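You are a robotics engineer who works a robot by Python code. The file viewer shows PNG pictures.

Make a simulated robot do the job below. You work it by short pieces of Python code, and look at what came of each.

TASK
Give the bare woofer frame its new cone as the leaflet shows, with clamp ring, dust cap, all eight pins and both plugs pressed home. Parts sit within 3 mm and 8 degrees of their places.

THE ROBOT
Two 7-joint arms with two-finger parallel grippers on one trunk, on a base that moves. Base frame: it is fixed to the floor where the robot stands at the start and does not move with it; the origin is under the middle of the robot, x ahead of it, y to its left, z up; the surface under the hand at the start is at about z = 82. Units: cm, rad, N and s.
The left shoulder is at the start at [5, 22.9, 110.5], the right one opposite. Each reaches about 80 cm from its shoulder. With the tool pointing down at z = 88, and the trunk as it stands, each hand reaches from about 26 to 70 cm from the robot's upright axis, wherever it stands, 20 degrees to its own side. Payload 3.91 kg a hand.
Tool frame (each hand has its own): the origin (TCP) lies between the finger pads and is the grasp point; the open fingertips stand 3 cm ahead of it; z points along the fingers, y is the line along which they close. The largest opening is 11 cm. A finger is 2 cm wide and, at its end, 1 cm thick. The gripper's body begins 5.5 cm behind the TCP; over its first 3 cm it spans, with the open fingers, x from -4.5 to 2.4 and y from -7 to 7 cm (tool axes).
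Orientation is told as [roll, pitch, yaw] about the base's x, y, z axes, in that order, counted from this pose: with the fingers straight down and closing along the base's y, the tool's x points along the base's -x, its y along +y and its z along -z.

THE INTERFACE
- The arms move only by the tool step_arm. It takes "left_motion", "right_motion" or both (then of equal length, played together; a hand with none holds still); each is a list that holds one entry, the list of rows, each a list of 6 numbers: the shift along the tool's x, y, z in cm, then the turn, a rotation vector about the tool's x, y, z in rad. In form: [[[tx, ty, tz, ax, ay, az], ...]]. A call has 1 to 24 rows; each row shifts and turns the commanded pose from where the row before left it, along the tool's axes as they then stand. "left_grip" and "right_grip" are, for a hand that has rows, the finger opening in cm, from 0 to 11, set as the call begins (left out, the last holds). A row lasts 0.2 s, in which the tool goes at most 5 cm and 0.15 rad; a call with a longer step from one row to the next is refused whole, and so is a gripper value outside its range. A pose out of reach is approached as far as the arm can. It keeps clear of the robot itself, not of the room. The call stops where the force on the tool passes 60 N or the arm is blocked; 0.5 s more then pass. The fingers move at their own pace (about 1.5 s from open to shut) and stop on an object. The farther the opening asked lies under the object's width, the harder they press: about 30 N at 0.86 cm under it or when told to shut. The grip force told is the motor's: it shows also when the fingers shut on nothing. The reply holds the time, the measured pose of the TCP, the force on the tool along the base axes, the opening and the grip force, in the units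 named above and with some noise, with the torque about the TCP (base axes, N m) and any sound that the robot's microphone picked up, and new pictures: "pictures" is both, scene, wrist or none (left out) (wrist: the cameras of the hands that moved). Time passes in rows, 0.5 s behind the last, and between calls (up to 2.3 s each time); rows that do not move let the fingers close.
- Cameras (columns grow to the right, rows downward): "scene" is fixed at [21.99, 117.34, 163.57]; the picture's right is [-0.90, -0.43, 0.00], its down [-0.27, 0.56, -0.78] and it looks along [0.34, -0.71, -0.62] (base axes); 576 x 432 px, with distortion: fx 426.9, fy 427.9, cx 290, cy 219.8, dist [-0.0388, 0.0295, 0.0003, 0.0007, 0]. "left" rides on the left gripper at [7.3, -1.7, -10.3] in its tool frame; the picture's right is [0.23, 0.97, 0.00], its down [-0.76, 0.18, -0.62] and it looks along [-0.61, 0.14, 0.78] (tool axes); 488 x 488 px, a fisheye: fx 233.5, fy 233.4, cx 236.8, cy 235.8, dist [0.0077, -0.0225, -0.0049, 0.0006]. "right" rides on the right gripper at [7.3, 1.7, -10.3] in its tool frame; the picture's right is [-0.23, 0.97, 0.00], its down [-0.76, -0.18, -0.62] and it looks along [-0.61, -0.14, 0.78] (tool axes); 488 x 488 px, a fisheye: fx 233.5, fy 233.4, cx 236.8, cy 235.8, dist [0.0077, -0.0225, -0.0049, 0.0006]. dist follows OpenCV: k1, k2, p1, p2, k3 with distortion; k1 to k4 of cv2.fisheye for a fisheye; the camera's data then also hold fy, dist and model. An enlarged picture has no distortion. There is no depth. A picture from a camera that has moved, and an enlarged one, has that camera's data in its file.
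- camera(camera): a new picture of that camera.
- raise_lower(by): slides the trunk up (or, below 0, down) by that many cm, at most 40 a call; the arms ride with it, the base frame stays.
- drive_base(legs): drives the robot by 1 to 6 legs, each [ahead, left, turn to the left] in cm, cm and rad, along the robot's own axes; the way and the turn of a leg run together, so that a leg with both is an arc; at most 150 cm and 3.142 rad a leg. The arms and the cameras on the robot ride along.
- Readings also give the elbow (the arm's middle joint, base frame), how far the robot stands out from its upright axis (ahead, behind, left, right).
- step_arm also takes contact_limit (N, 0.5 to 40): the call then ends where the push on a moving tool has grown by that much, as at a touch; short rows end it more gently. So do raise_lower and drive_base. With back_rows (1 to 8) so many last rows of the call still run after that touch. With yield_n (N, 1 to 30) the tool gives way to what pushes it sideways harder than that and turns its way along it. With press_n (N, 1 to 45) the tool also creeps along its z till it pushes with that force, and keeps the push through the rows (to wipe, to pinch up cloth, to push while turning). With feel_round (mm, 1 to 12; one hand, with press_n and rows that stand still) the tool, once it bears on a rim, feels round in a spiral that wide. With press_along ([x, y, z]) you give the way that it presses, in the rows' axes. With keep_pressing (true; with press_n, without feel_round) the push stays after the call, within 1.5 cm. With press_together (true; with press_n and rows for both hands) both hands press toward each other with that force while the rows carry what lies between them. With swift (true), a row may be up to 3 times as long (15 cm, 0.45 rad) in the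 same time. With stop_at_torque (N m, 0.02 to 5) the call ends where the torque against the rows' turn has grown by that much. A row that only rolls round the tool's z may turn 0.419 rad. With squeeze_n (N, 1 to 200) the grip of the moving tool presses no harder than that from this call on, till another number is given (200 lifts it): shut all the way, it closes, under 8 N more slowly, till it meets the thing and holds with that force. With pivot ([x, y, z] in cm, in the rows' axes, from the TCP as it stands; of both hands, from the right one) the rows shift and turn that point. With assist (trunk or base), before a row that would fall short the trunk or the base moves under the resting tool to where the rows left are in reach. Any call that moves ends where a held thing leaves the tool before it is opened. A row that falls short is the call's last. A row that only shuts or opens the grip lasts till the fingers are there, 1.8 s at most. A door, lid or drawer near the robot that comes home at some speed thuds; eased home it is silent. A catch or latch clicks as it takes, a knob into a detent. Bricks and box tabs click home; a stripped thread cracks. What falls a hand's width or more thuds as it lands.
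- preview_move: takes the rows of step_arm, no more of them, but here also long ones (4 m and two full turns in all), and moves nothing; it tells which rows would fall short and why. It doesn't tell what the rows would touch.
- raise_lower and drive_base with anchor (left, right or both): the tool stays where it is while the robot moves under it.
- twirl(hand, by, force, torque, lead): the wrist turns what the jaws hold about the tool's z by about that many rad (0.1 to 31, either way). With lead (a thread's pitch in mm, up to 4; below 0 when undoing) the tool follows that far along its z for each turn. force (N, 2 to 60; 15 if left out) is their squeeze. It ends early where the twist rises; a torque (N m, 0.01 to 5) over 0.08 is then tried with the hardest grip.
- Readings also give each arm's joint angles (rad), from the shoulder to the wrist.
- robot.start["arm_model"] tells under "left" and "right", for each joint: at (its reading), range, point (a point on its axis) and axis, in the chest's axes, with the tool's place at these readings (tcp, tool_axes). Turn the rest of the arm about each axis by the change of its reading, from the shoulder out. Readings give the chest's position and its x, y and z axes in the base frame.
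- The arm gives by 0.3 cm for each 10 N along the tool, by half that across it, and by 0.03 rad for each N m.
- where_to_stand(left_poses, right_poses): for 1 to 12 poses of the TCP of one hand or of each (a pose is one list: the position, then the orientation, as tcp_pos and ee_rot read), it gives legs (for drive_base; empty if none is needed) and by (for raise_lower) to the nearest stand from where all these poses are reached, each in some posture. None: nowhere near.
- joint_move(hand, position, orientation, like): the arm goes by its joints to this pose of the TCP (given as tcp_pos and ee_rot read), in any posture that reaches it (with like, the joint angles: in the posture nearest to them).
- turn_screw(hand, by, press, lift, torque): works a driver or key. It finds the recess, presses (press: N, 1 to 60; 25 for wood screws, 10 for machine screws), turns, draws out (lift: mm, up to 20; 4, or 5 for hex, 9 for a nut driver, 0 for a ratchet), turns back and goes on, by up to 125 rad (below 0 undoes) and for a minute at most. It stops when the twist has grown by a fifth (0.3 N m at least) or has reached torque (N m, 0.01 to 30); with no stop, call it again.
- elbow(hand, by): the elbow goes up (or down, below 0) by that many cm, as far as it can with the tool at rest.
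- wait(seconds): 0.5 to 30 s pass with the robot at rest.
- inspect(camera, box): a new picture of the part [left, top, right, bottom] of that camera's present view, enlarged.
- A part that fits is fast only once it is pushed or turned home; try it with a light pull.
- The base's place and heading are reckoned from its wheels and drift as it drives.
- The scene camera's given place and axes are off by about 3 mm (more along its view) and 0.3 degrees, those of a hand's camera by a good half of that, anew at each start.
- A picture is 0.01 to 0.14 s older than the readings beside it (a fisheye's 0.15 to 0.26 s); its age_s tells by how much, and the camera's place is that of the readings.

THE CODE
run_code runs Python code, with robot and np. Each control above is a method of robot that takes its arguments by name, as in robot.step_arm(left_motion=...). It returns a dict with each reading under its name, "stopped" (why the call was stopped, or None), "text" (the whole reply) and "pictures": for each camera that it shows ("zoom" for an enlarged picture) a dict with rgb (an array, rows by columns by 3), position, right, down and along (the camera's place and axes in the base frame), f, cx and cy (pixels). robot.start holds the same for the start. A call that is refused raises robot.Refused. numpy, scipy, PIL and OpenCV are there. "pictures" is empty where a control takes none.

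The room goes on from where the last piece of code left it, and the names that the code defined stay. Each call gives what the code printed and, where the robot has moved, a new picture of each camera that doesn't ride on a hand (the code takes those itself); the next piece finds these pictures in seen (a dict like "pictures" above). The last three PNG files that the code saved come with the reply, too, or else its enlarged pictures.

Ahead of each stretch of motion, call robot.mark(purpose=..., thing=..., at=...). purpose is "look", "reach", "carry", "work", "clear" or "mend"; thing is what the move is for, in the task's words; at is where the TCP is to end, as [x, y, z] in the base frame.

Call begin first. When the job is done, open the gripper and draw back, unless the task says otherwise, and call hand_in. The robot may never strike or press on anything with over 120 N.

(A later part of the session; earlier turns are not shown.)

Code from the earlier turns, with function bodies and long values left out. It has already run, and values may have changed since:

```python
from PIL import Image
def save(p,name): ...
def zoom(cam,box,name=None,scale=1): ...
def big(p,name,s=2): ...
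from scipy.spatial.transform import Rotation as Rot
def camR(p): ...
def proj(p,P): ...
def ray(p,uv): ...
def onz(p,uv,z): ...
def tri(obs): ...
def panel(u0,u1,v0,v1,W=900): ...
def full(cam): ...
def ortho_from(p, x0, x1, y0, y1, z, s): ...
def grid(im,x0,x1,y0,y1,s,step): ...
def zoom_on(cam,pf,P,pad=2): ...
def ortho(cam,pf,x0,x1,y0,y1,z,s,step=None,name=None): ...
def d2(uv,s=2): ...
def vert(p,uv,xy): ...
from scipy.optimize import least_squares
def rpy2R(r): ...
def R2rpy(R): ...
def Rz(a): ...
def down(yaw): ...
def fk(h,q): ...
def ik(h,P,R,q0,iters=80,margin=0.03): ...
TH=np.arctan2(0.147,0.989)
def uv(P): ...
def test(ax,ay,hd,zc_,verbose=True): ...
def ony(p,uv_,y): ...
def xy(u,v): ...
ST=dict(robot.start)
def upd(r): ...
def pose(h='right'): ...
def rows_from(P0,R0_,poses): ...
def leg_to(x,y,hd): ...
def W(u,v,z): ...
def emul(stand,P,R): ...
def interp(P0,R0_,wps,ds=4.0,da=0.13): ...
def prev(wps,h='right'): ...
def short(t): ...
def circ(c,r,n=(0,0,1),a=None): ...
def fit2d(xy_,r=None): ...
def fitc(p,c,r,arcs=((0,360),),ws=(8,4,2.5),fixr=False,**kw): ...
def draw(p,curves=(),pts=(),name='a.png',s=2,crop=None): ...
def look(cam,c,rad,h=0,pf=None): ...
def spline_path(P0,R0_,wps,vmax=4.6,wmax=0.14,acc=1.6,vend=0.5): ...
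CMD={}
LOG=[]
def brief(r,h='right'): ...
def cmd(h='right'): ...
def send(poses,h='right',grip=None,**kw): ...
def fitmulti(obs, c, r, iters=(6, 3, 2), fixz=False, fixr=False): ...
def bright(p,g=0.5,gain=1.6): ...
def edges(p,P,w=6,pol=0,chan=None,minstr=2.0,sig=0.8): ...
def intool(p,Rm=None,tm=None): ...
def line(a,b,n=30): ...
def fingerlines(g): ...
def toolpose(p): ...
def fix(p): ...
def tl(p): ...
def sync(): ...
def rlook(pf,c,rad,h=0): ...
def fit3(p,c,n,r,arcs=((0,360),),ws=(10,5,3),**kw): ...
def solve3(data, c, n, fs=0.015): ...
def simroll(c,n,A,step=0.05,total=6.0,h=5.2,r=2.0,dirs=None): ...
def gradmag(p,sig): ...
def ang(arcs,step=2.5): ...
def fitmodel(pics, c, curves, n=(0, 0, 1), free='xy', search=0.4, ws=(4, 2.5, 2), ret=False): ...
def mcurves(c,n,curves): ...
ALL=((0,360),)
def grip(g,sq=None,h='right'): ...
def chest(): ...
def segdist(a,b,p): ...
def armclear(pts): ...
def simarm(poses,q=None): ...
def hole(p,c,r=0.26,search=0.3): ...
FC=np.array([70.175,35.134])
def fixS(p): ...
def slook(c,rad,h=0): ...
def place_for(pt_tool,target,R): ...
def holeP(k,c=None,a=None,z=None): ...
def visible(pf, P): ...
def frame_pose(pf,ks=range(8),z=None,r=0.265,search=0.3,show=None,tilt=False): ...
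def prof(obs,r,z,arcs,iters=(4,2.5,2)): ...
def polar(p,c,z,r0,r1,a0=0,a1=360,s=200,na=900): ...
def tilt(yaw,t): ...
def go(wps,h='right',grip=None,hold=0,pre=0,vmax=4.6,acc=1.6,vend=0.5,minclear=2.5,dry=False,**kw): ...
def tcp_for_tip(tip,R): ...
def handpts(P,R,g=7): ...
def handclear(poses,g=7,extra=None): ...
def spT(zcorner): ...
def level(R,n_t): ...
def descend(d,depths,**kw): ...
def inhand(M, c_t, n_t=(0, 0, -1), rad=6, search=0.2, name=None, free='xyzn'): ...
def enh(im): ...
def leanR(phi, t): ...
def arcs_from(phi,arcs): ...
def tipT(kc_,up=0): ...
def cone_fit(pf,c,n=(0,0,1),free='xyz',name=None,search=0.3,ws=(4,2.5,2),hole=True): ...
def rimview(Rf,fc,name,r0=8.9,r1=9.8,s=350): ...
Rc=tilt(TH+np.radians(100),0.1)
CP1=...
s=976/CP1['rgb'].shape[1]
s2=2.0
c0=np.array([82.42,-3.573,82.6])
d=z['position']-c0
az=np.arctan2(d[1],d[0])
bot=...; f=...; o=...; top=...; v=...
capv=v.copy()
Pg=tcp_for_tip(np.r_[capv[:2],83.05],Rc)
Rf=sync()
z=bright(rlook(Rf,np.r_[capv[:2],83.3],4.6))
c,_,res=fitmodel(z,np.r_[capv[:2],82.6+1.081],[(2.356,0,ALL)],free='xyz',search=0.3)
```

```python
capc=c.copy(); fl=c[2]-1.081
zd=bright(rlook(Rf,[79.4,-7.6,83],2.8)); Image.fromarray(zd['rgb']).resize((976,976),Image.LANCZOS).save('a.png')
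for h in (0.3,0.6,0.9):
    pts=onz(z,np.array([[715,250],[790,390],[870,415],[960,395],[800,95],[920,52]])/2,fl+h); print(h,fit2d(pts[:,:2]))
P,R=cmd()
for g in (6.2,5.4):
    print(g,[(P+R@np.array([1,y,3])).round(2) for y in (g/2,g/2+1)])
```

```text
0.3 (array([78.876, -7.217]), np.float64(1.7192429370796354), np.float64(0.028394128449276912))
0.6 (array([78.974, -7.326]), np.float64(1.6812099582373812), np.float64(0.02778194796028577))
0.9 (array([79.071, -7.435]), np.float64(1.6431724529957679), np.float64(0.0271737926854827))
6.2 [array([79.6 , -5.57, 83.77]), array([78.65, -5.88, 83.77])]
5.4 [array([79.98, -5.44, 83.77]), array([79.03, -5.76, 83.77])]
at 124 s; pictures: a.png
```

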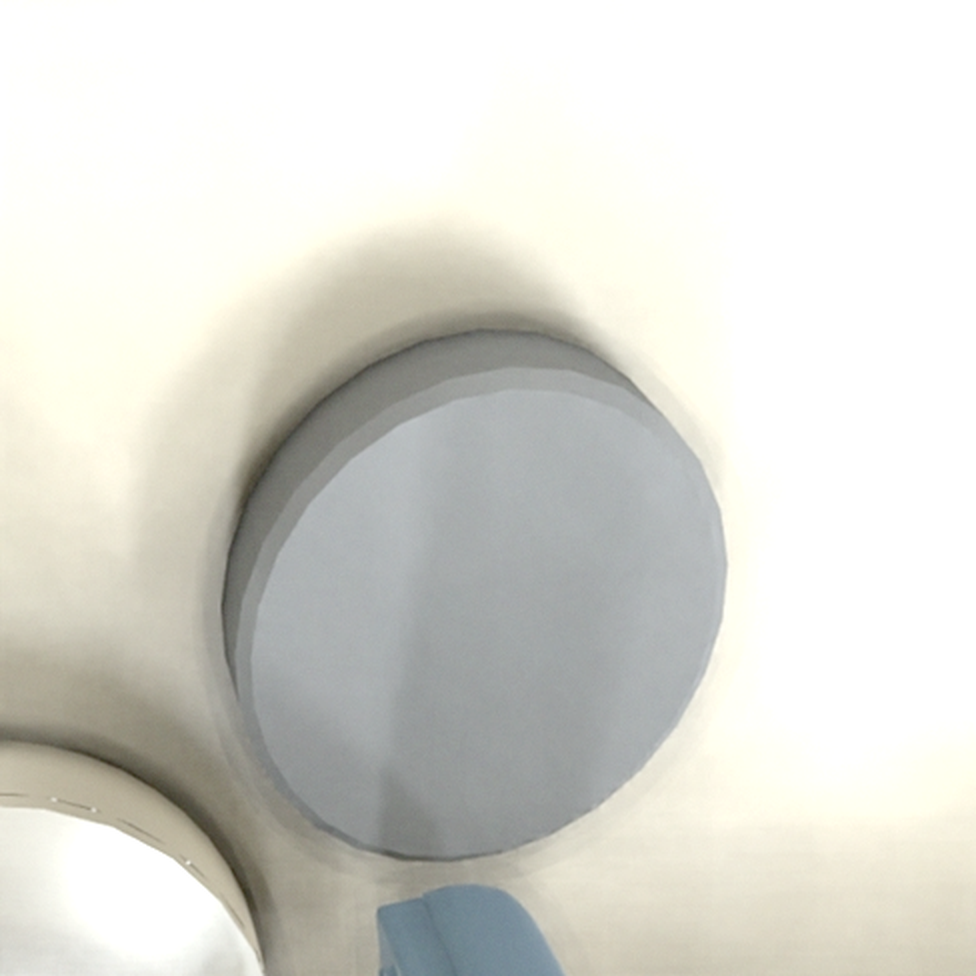

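```python
P,R=cmd()
Rc=tilt(TH+np.radians(91),0.14)
tipg=np.r_[capc[:2],capc[2]-0.62]
tip0=P+3*R[:,2]
Rm=R@Rot.from_rotvec(Rot.from_matrix(R.T@Rc).as_rotvec()*0.6).as_matrix()
ps=[(tcp_for_tip(tip0,Rm),Rm),(tcp_for_tip(np.r_[tipg[:2],tip0[2]-0.2],Rc),Rc),(tcp_for_tip(tipg+[0,0,0.4],Rc),Rc),(tcp_for_tip(tipg+[0,0,0.15],Rc),Rc),(tcp_for_tip(tipg,Rc),Rc),(tcp_for_tip(tipg,Rc),Rc)]
print([handclear([p_],5.6) for p_ in ps])
robot.mark(purpose='reach',thing='dust cap',at=ps[-1][0].tolist())
r=send(ps,grip=5.6,contact_limit=3)
Rf=sync(); z=bright(rlook(Rf,np.r_[capv[:2],83.3],4.6))
c,_,res=fitmodel(z,capc,[(2.356,0,ALL)],free='xyz',search=0.3); print(c.round(3),res,CMD['right'][0]+3*CMD['right'][1][:,2])
draw(z,[circ(c,2.356)],[],'a.png')
```

```text
[2.6, 2.4, 2.4, 2.4, 2.4, 2.4]
t 125.7 right pos [82.35, -4.27, 86.12] rot [0.003, -0.135, 1.737] F [-0.5, -0.7, 0.2] T [-0.04, 0.04, -0.05] gap 5.69 gf 0.0 elbow [62.48, -14.91, 125.4] q [1.038, 1.726, -1.906, 1.272, 2.19, -0.766, -1.405] chest z 124.3
   right joints allow a turn about the tool's z of: [4.363, -1.571]
   off cmd [ 0.03 -0.18  0.23] [-0.005  0.002  0.002]
[82.353 -3.523 83.71 ] 0.004086532023425127 [82.343 -3.624 83.133]
at 126 s; pictures: scene, a.png
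```

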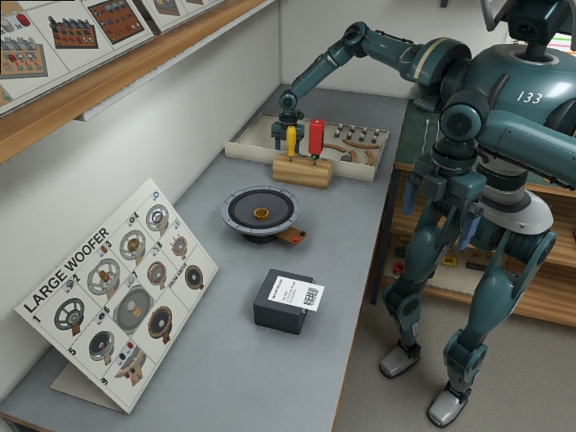

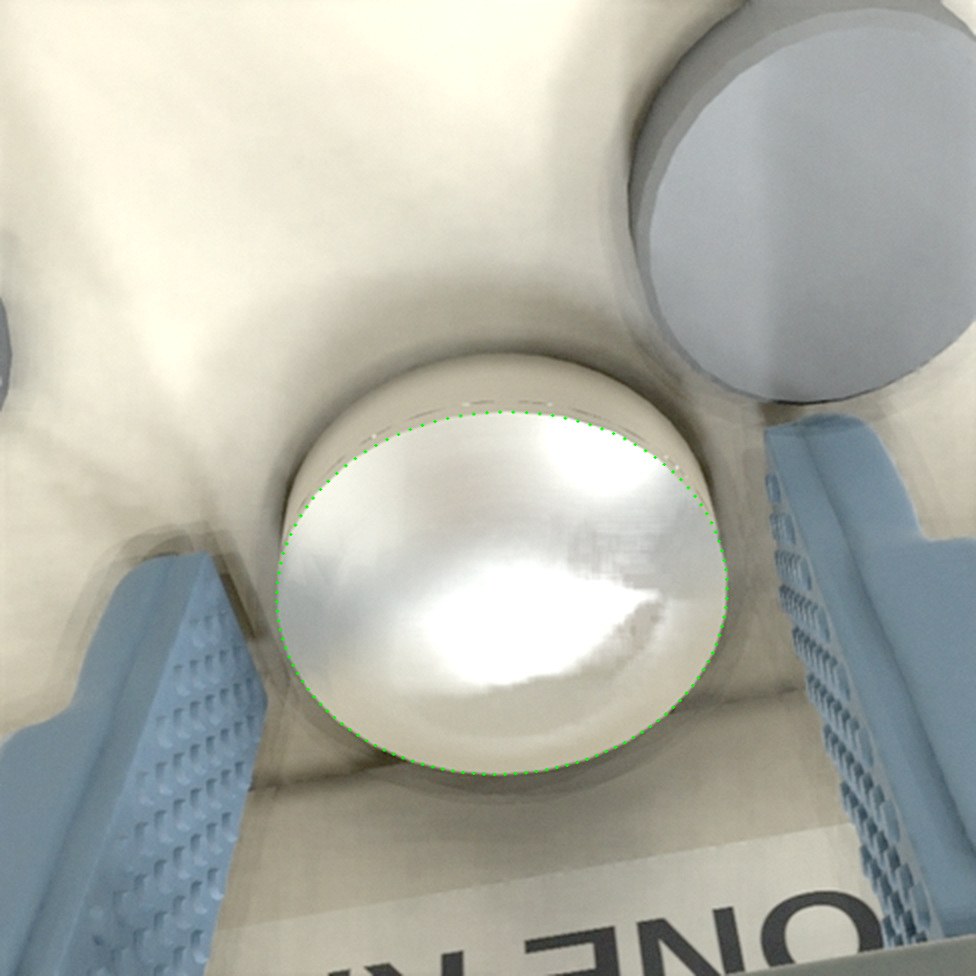

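```python
robot.mark(purpose='reach',thing='dust cap',at=cmd()[0].tolist())
r=grip(0,20)
Rf=sync(); P,R=cmd()
c_t=R.T@(c-P); n_t=R.T@np.array([0,0,1.]); print(c_t,n_t)
capM=[(2.356,0,((-60,60),(120,240))),(2.356,-1.081,((-50,50),))]
cap_t,cap_n=inhand(capM,c_t,n_t,rad=3.2,name='a.png',free='xyz')
```

```text
t 126.7 right pos [82.34, -4.29, 86.11] rot [0.003, -0.135, 1.737] F [-0.2, 0.1, -0.3] T [-0.01, 0.02, -0.01] gap 4.63 gf 17.2 elbow [62.48, -14.91, 125.4] q [1.038, 1.726, -1.908, 1.272, 2.19, -0.766, -1.405] chest z 124.3
   left_mean force: [-0.08, 0.07, -0.14]
   right_mean force: [0.3, 0.24, 0.01]
   right joints allow a turn about the tool's z of: [4.363, -1.571]
   off cmd [-0.08 -0.27  0.  ] [-0.001 -0.     0.001]
[-0.199 -0.028  2.433] [-0.135  0.003 -0.991]
in hand [-0.19  -0.007  2.432] [-0.135  0.003 -0.991] res 0.0049
at 127 s; pictures: scene, a.png
```

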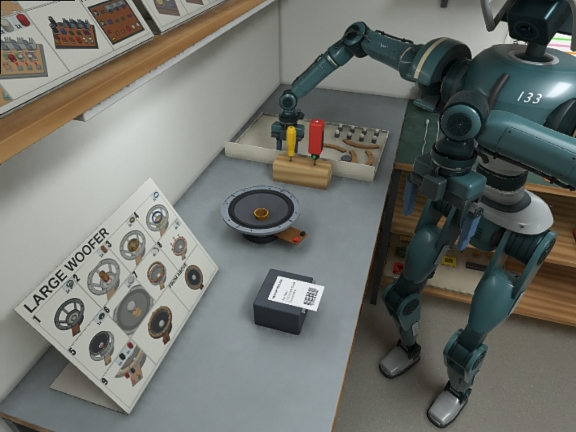

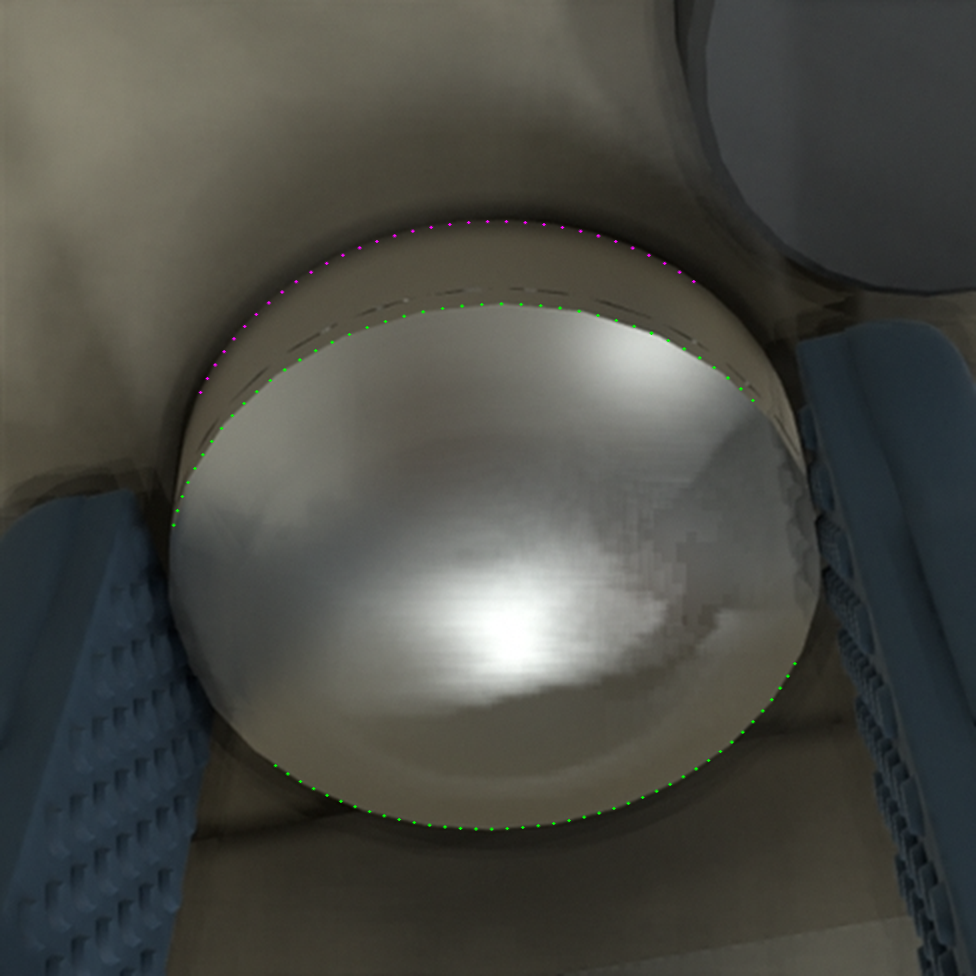

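```python
P,R=cmd()
Rp=level(tilt(np.radians(80),0.14),cap_n)
hov=place_for(cap_t,np.r_[FC+[0.03,0],89.42+1.081+2.6],Rp)
wps=[(P+[0.3,-0.4,5],R),(W(84,-16.5,100.5),R),(W(87.5,-5,106),R),(W(80,16,103),Rp),(hov+[0,0,2.5],Rp),(hov,Rp)]
ex=cap_t+circ(np.zeros(3),2.4)[::10]+[0,0,1.1]
ps=go(wps,hold=2,dry=True); print([handclear([p_],4.7,ex) for p_ in ps])
if handclear(ps,4.7,ex)>2:
    robot.mark(purpose='carry',thing='dust cap',at=hov.tolist())
    r=go(wps,hold=2)
    Rf=sync(); Image.fromarray(Rf['rgb']).resize((976,976),Image.LANCZOS).save('b.png')
    fc,fy=frame_pose(Rf)
    cap_t,cap_n=inhand(capM,cap_t,cap_n,rad=3.2,name='a.png',free='xyz')
    rimview(Rf,fc,'c.png')
```

```text
19 rows; clear 3.5 q [ 1.06  1.09 -1.18  1.53  1.33 -1.35  0.12] elbow [ 66.2   2.4 117.2] max elbow z 128.2 every row is in reach
[2.5, 2.7, 3.7, 5.8, 6.7, 5.0, 5.5, 6.6, 8.9, 10.6, 10.8, 11.8, 14.0, 16.1, 17.3, 17.0, 16.9, 16.9, 16.9]
t 130.7 right pos [69.95, 34.47, 95.53] rot [0.005, -0.139, 1.404] F [-0.1, -0.2, -0.3] T [0.01, -0.01, 0.01] gap 4.63 gf 17.6 elbow [66.39, 1.99, 117.9] q [1.107, 1.107, -1.251, 1.541, 1.358, -1.326, 0.124] chest z 124.3
   left_mean force: [-0.75, -0.07, -0.15]
   right_mean force: [-0.3, 0.01, 0.22]
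   right joints allow a turn about the tool's z of: [2.793, -3.142]
   off cmd [-0.17 -0.15  0.04] [0.004 0.001 0.008]
frame from holes [0, 3, 4, 5, 6, 7] [70.175 35.159 -0.104] yaw -7.28  res 0.0103
in hand [-0.191 -0.009  2.443] [-0.135  0.003 -0.991] res 0.0055
at 131 s; pictures: scene, b.png, a.png, c.png
```

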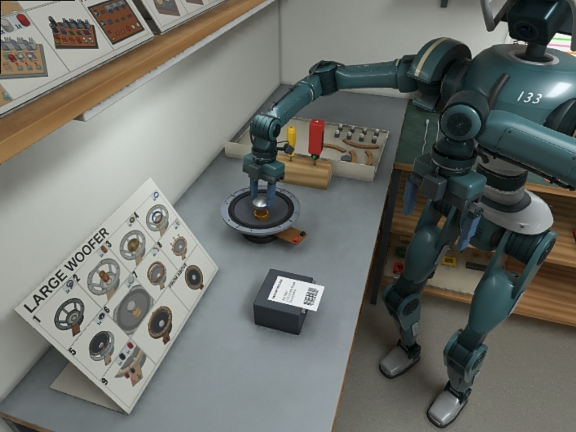

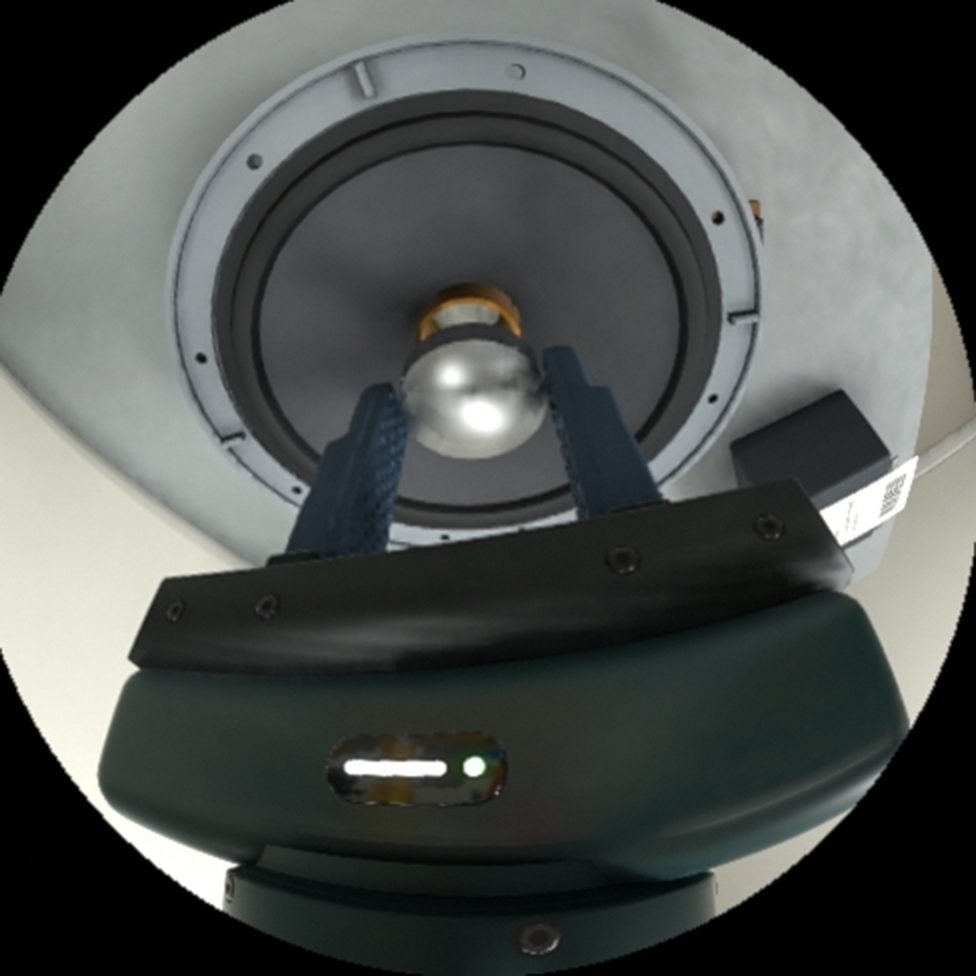

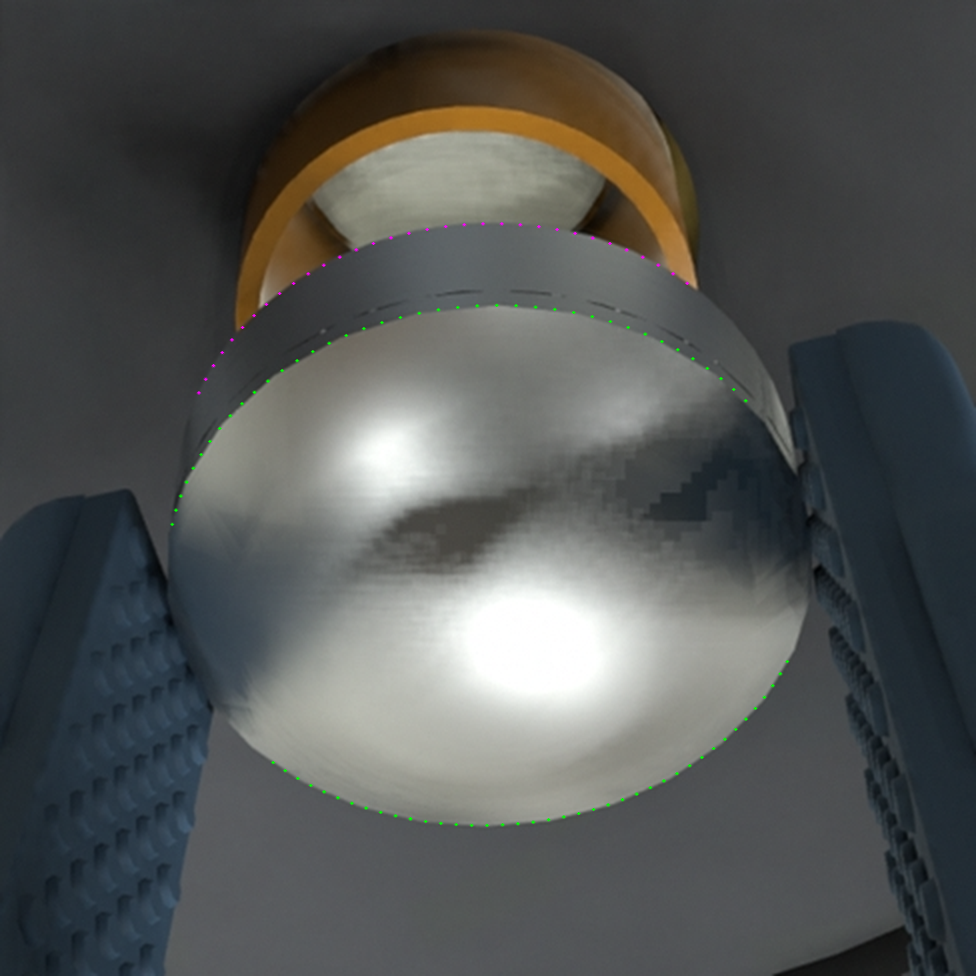

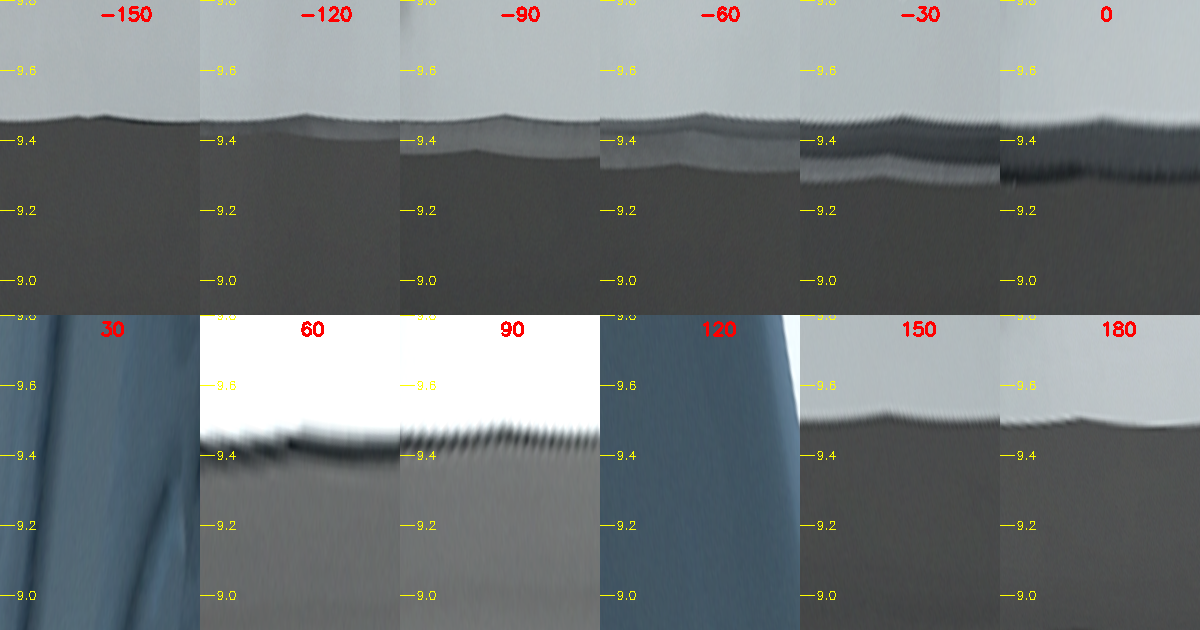

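```python
def coil_top(Rf,c0,span=75,name=None):
    z=rlook(Rf,c0,2.8); d=Rf['position']-c0; az=np.arctan2(d[1],d[0])
    M=[(1.8,0,arcs_from(az,((-span+10,span-10),))),(2.0,0,arcs_from(az,((-span,span),)))]
    c,_,res=fitmodel(z,c0,M,free='xy',search=0.25)
    if name: draw(z,mcurves(c,np.array([0,0,1.]),M),[],name)
    return c,res
ct,res=coil_top(Rf,np.r_[fc[:2],89.44+fc[2]],name='a.png'); P,R=cmd()
capw=P+R@cap_t; print('coil',ct.round(3),res,'rel frame',(ct[:2]-fc[:2]).round(3),'cap',capw.round(3),'n',(R@cap_n).round(4))
```

```text
coil [70.153 35.13  89.336] 0.0011085981246837795 rel frame [-0.022 -0.029] cap [70.072 35.085 93.112] n [ 0.002 -0.005  1.   ]
at 131 s; pictures: a.png
```

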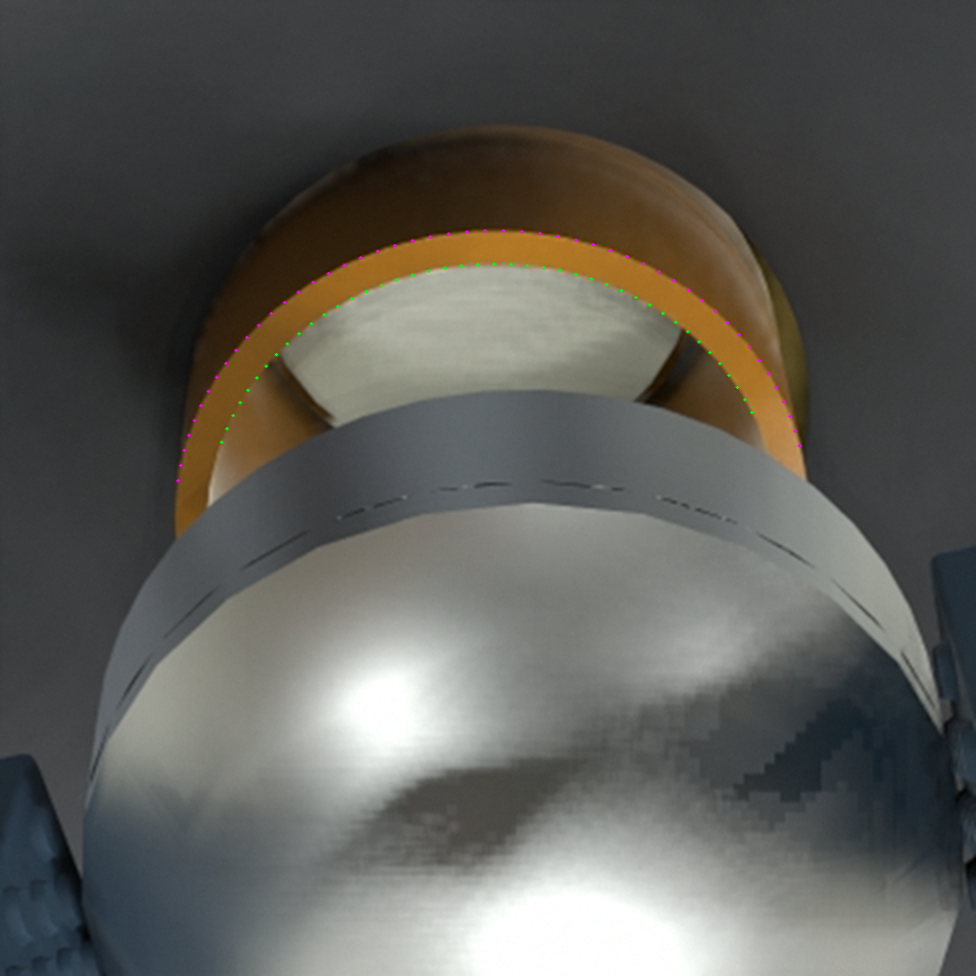

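```python
coff=ct[:2]-fc[:2]
P,R=cmd(); R1=level(R,cap_n)
P1=place_for(cap_t,np.r_[ct[:2],ct[2]+1.081+0.4],R1)
robot.mark(purpose='carry',thing='dust cap',at=(P1-[0,0,1.3]).tolist())
r=go([(P1,R1)],hold=2)
Rf=sync(); fc,fy=frame_pose(Rf); P,R=cmd()
ct,res=coil_top(Rf,np.r_[fc[:2]+coff,89.44+fc[2]],span=40,name='a.png')
capw=P+R@cap_t; print('coil',ct.round(3),res,'rel frame',(ct[:2]-fc[:2]).round(3),'cap',capw.round(3),'n',(R@cap_n).round(4))
```

```text
t 131.7 right pos [70.13, 34.57, 93.2] rot [0.0, -0.131, 1.403] F [0.2, 0.7, -0.1] T [0.02, 0.0, -0.02] gap 4.63 gf 17.5 elbow [66.25, 2.57, 117.18] q [1.07, 1.082, -1.265, 1.504, 1.333, -1.285, 0.119] chest z 124.3
   left_mean force: [0.31, -0.22, -0.25]
   right_mean force: [0.47, 0.58, -0.13]
   right joints allow a turn about the tool's z of: [2.793, -3.142]
   off cmd [ 0.06 -0.05 -0.01] [-0.005 -0.003 -0.001]
frame from holes [0, 3, 4, 5, 6, 7] [70.167 35.228 -0.1  ] yaw -7.25  res 0.0044
coil [70.059 35.077 89.34 ] 0.00785460822896078 rel frame [-0.109 -0.151] cap [70.091 35.246 90.804] n [-0.004  0.002  1.   ]
at 132 s; pictures: scene, a.png
```

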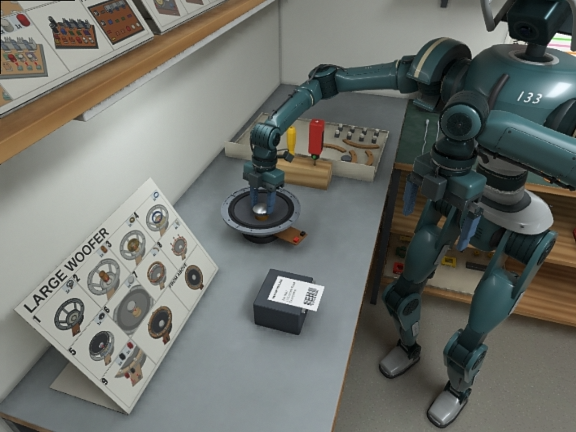

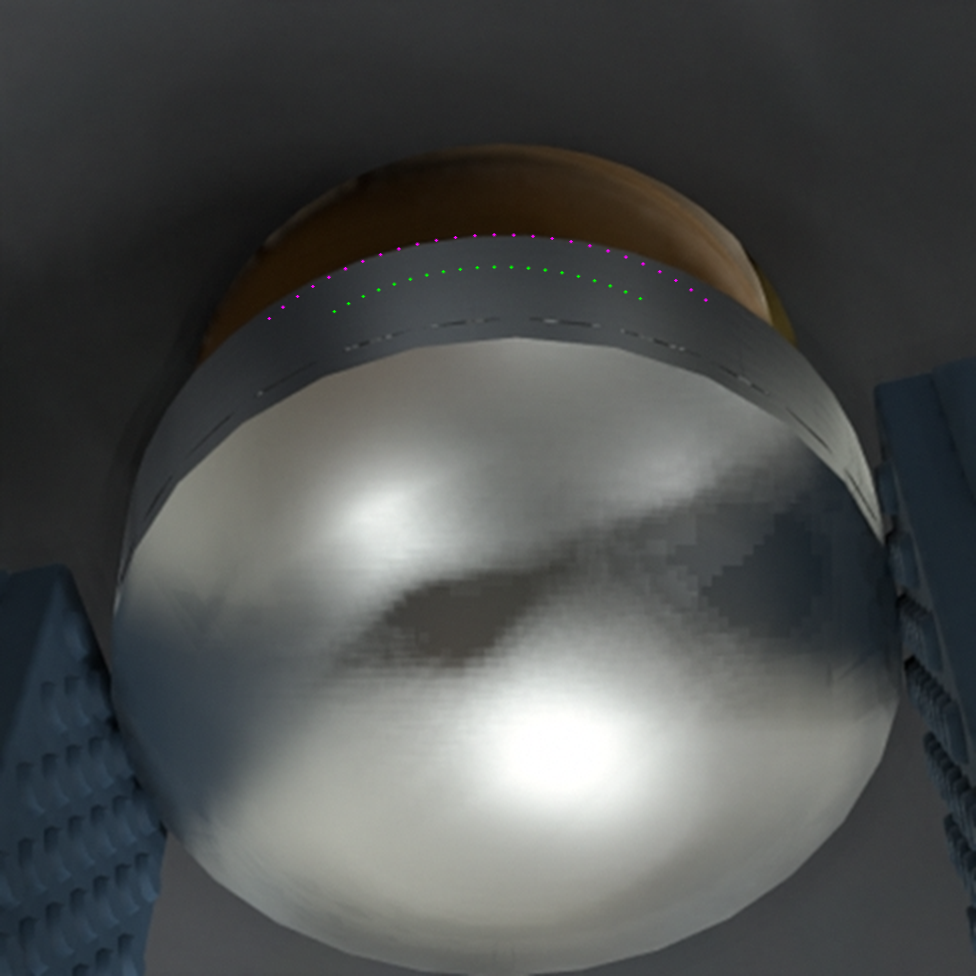

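```python
d=fc[:2]+coff-capw[:2]; print(d)
robot.mark(purpose='work',thing='dust cap',at=(cmd()[0]-[0,0,1.3]).tolist())
r=descend(d,[0.1,0.3,0.5,0.7,0.9,1.1,1.25,1.4,1.55],contact_limit=4)
def capstate():
    global Rf,fc,cap_t,cap_n
    Rf=sync(); fc,fy=frame_pose(Rf); P,R=cmd()
    ct_,cn_=inhand(capM,cap_t,cap_n,rad=3.2,name='a.png',free='xyzn')
    w=P+R@ct_; print('cap rel frame',(w-np.r_[fc[:2],fc[2]]).round(3),'skirt bottom under coil top %.3f'%(89.44+fc[2]-w[2]+1.081),(R@cn_).round(3))
capstate()
```

```text
[ 0.054 -0.047]
t 134.1 right pos [70.21, 34.61, 91.99] rot [-0.002, -0.131, 1.403] F [0.0, 0.0, 0.7] T [-0.01, 0.05, -0.01] gap 4.63 gf 17.4 elbow [66.16, 2.87, 116.81] q [1.049, 1.07, -1.267, 1.482, 1.326, -1.26, 0.108] chest z 124.3
   right joints allow a turn about the tool's z of: [2.967, -3.142]
   stopped in row 9 (right hand): the force on the tool changed by as much as was asked; the commanded pose now lies on the row's line, as far along as the tool got
frame from holes [3, 4, 5, 6, 7] [70.126 35.148  0.027] yaw -7.28  res 0.0039
in hand [-0.167 -0.004  2.387] [-0.143  0.001 -0.99 ] res 0.0046
cap rel frame [ 0.121 -0.008 89.739] skirt bottom under coil top 0.782 [-0.001  0.01   1.   ]
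at 134 s; pictures: scene, a.png
```

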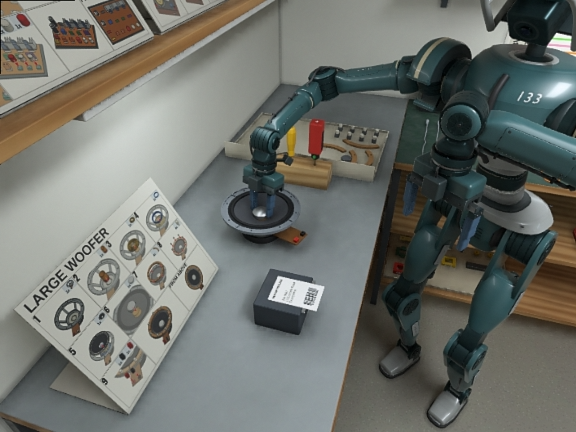

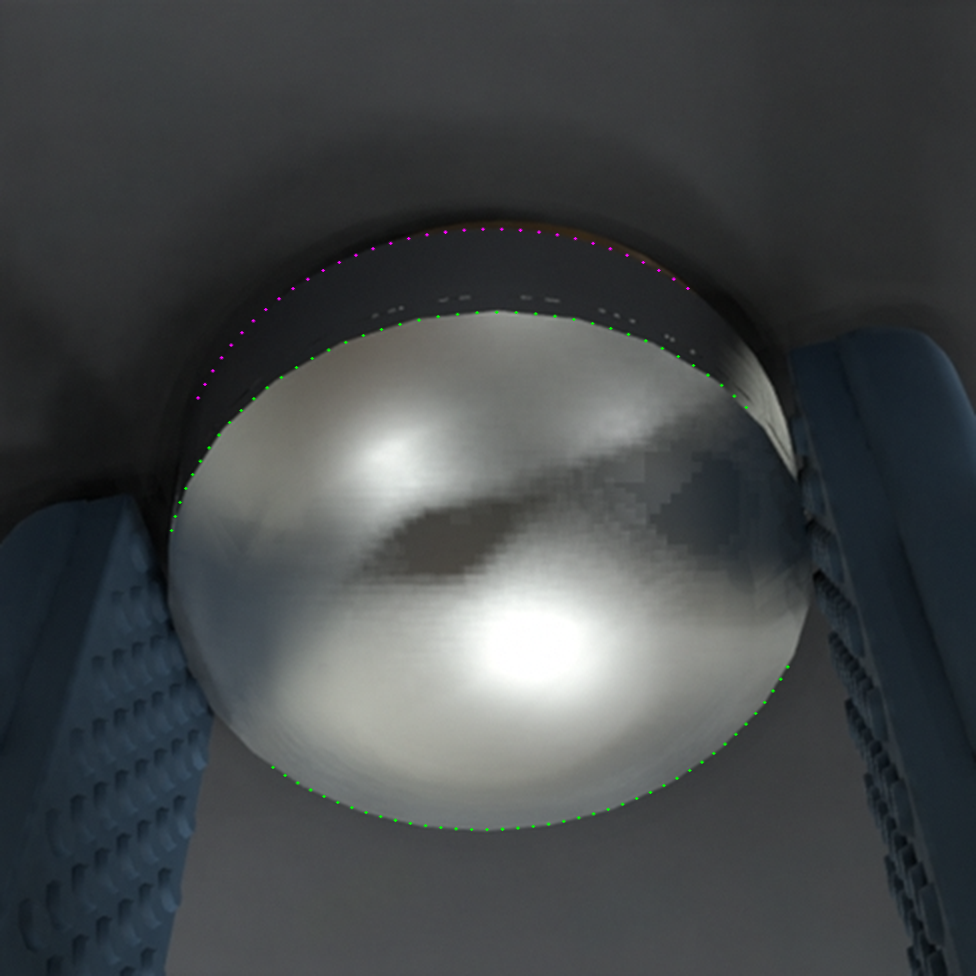

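```python
r=descend([-0.08,0],[0.1,0.2,0.3,0.4,0.5,0.55,0.55,0.55],contact_limit=14)
capstate()
```

```text
t 135.9 right pos [70.16, 34.53, 92.04] rot [-0.002, -0.139, 1.403] F [-1.0, -0.4, 11.5] T [0.01, 0.02, -0.01] gap 4.63 gf 17.0 elbow [65.78, 2.51, 116.65] q [1.044, 1.075, -1.265, 1.491, 1.323, -1.251, 0.112] chest z 124.4
   left_mean force: [-0.25, -0.11, 0.18]
   right_mean force: [-1.26, -1.62, 10.34]
   right joints allow a turn about the tool's z of: [2.967, -3.142]
   off cmd [ 0.08 -0.13  0.48] [ 0.005 -0.001 -0.001]
frame from holes [3, 4, 5, 6, 7] [70.233 35.163 -0.089] yaw -7.41  res 0.0056
in hand [-0.168 -0.004  2.386] [-0.149  0.001 -0.989] res 0.0041
cap rel frame [-0.054 -0.059 89.712] skirt bottom under coil top 0.809 [-0.001  0.007  1.   ]
at 136 s; pictures: scene, a.png
```

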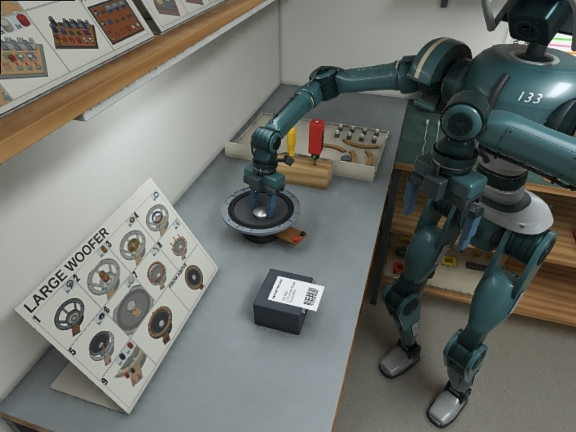

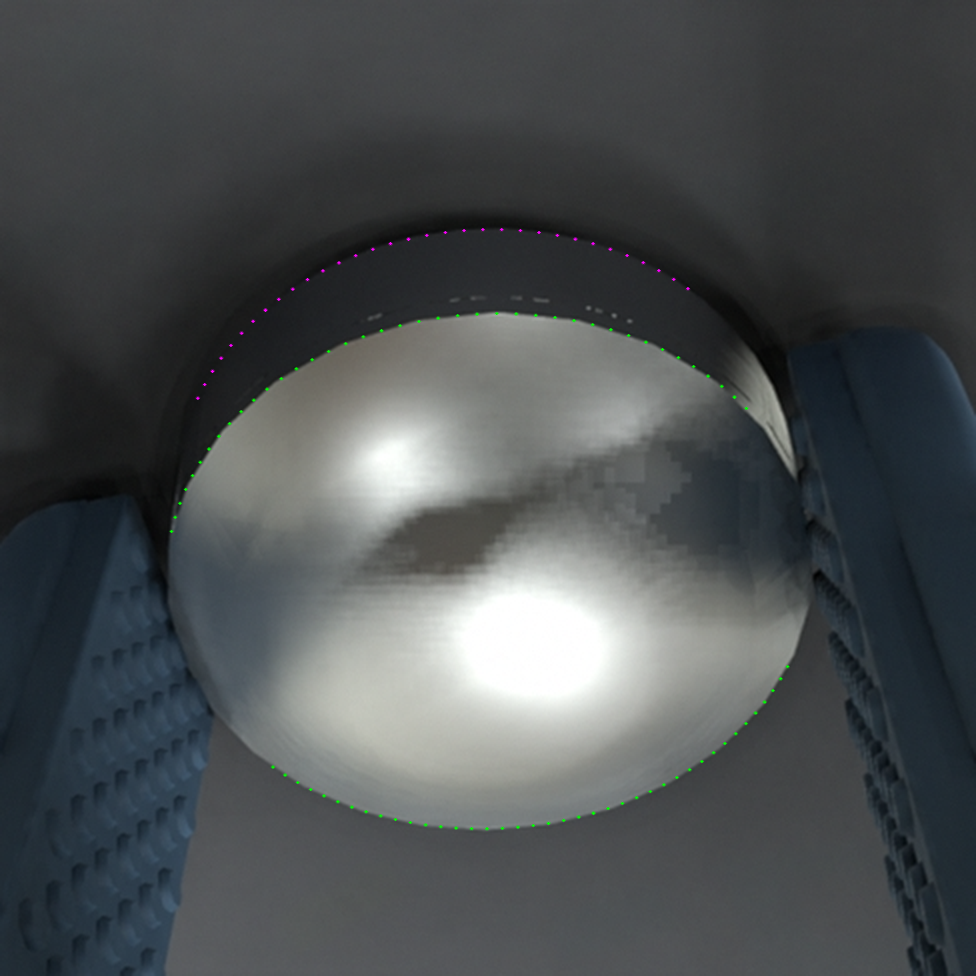

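```python
print(LOG[-1]['text'][-900:]); print([l for l in LOG[-2]['text'].split('\n') if 'heard' in l or 'sound' in l])
c2,n2=inhand(capM,cap_t,cap_n,rad=3.2,free='xyz')
z=slook(np.r_[FC,89.3],4.2); Image.fromarray(bright(z)['rgb']).resize((1000,int(1000*z['rgb'].shape[0]/z['rgb'].shape[1])),Image.LANCZOS).save('a.png')
z=bright(rlook(Rf,np.r_[FC,89.0],4.2),0.6,1.6); Image.fromarray(z['rgb']).resize((976,976),Image.LANCZOS).save('b.png')
```

```text
n force: [-0.25, -0.11, 0.18]
left_wrist_torque: [-0.01, 0.0, -0.01]
left_finger_gap: 10.99
left_finger_force: 0.0
left_joint angles: [1.772, 0.565, -1.457, 1.677, -1.377, 1.77, -2.002]
left_elbow: [-6.97, 52.06, 129.71]
right_tcp_pos: [70.16, 34.53, 92.04]
right_ee_rot: [-0.002, -0.139, 1.403]
right_contact_force: [-1.0, -0.4, 11.5]
right_mean force: [-1.26, -1.62, 10.34]
right_wrist_torque: [0.01, 0.02, -0.01]
right_finger_gap: 4.63
right_finger_force: 17.0
right_joint angles: [1.044, 1.075, -1.265, 1.491, 1.323, -1.251, 0.112]
right_elbow: [65.78, 2.51, 116.65]
right joints allow a turn about the tool's z of: [2.967, -3.142]
trunk travel left (down, up): [-46.4, 3.9]
robot x, y, heading: [13.8, 6.98, 1.113]
stands out: [53.8, 29.5, 44.2, 55.5]
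chest position: [13.1, 6.88, 124.43]
chest axes: [[0.4415, 0.8973, 0.001], [-0.8973, 0.4415, -0.0007], [-0.0011, -0.0006, 1.0]]
stops so far: 1
[]
in hand [-0.204 -0.009  2.464] [-0.135  0.003 -0.991] res 0.0073
at 136 s; pictures: a.png, b.png
```

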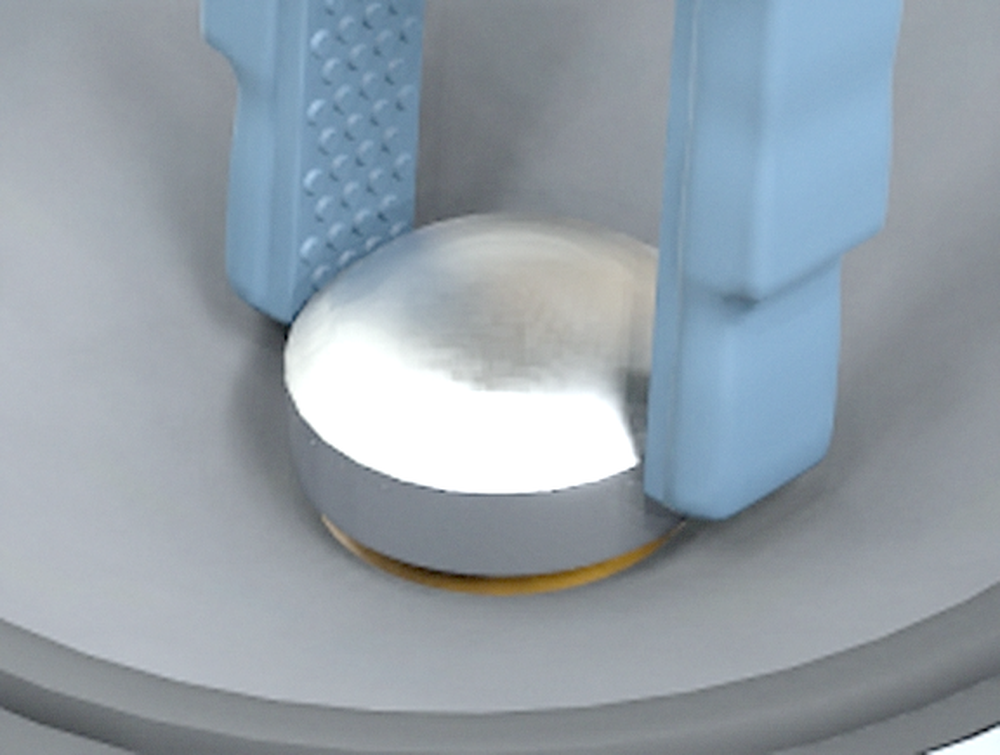

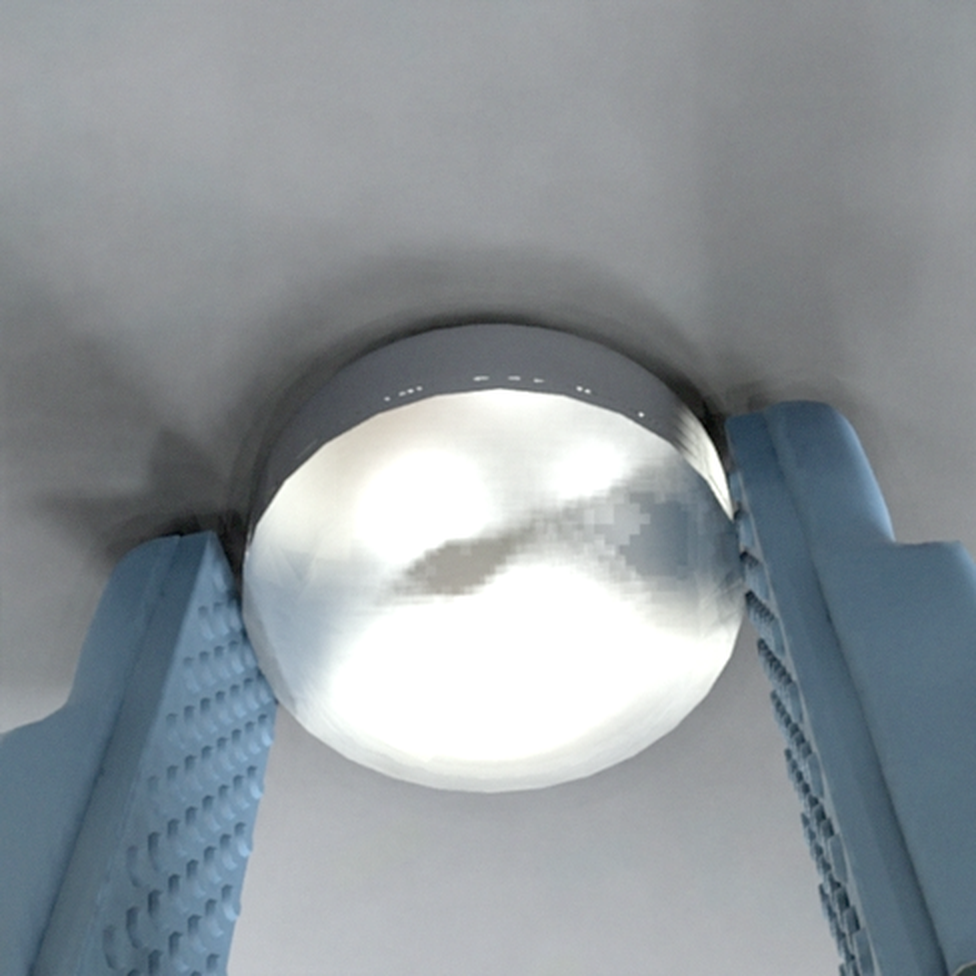

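```python
P,R=cmd()
r=send([(P-[0,0,z],R) for z in (0.5,0.6,0.7,0.8,0.9,0.95,0.95,0.95)],grip=0,squeeze_n=35) if False else None
print(P, ST['right_tcp_pos'], LOG[-1]['stopped'])
```

```text
[70.087 34.607 91.961] [70.16, 34.53, 92.04] None
at 136 s; pictures: none, as the robot has not moved
```

```python
r=descend([0,0.03],[0,0.1,0.2,0.3,0.4,0.45,0.45,0.45],grip=0,squeeze_n=35,contact_limit=13)
capstate(); c2,n2=inhand(capM,cap_t,cap_n,rad=3.2,free='xyz')
```

```text
t 137.7 right pos [70.1, 34.55, 91.86] rot [0.001, -0.135, 1.402] F [-1.4, -4.8, 16.5] T [0.01, 0.06, 0.02] gap 4.59 gf 29.1 elbow [66.07, 2.76, 116.75] q [1.042, 1.068, -1.264, 1.478, 1.325, -1.255, 0.108] chest z 124.4
   left_mean force: [0.31, -0.06, -0.15]
   right_mean force: [-1.54, -3.96, 16.21]
   right joints allow a turn about the tool's z of: [2.967, -3.142]
   heard: snap
   off cmd [ 0.01 -0.09  0.35] [-0.007  0.003  0.001]
frame from holes [3, 4, 5, 6, 7] [70.203 35.118  0.009] yaw -7.33  res 0.0067
in hand [-0.172 -0.004  2.394] [-0.144  0.001 -0.99 ] res 0.0040
cap rel frame [-0.016 -0.043 89.609] skirt bottom under coil top 0.912 [0.001 0.007 1.   ]
in hand [-0.196 -0.007  2.447] [-0.135  0.003 -0.991] res 0.0061
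at 138 s; pictures: scene, a.png
```

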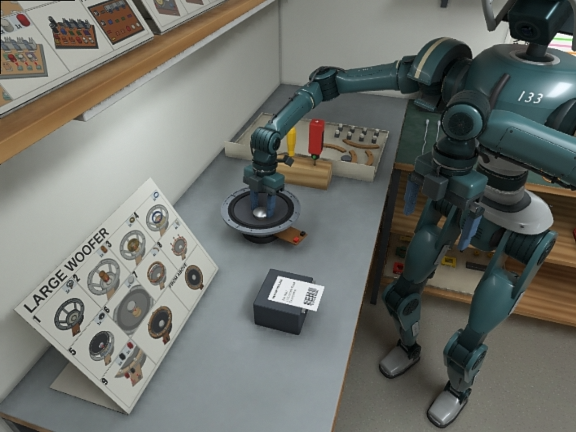

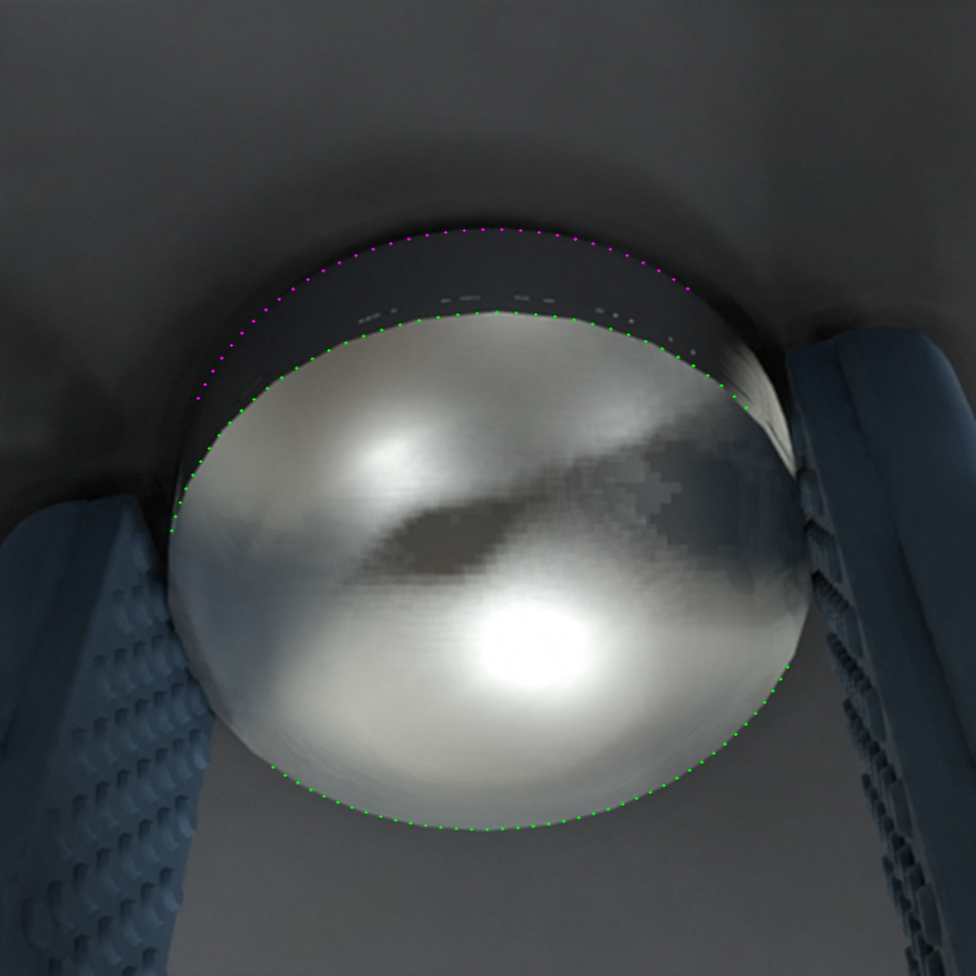

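```python
robot.mark(purpose='work',thing='dust cap',at=cmd()[0].tolist())
r=descend([0,-0.05],[-0.35,-0.7,-0.9,-1.02,-1.02,-1.02,-1.02])
capstate()
```

```text
t 139.2 right pos [70.02, 34.7, 92.0] rot [0.002, -0.128, 1.403] F [-0.1, 0.6, -0.3] T [-0.02, 0.0, -0.04] gap 4.59 gf 29.3 elbow [65.84, 2.63, 116.39] q [1.047, 1.07, -1.262, 1.484, 1.325, -1.267, 0.11] chest z 124.4
   left_mean force: [0.14, 0.11, 0.03]
   right_mean force: [0.12, -0.44, 0.04]
   right joints allow a turn about the tool's z of: [2.967, -3.142]
   off cmd [-0.08  0.17 -0.99] [-0.009  0.003  0.002]
frame from holes [3, 4, 5, 6, 7] [70.149 35.211  0.004] yaw -7.22  res 0.0024
in hand [-0.168 -0.004  2.388] [-0.141  0.001 -0.99 ] res 0.0041
cap rel frame [-0.028 -0.07  89.711] skirt bottom under coil top 0.810 [0.001 0.012 1.   ]
at 139 s; pictures: scene, a.png
```

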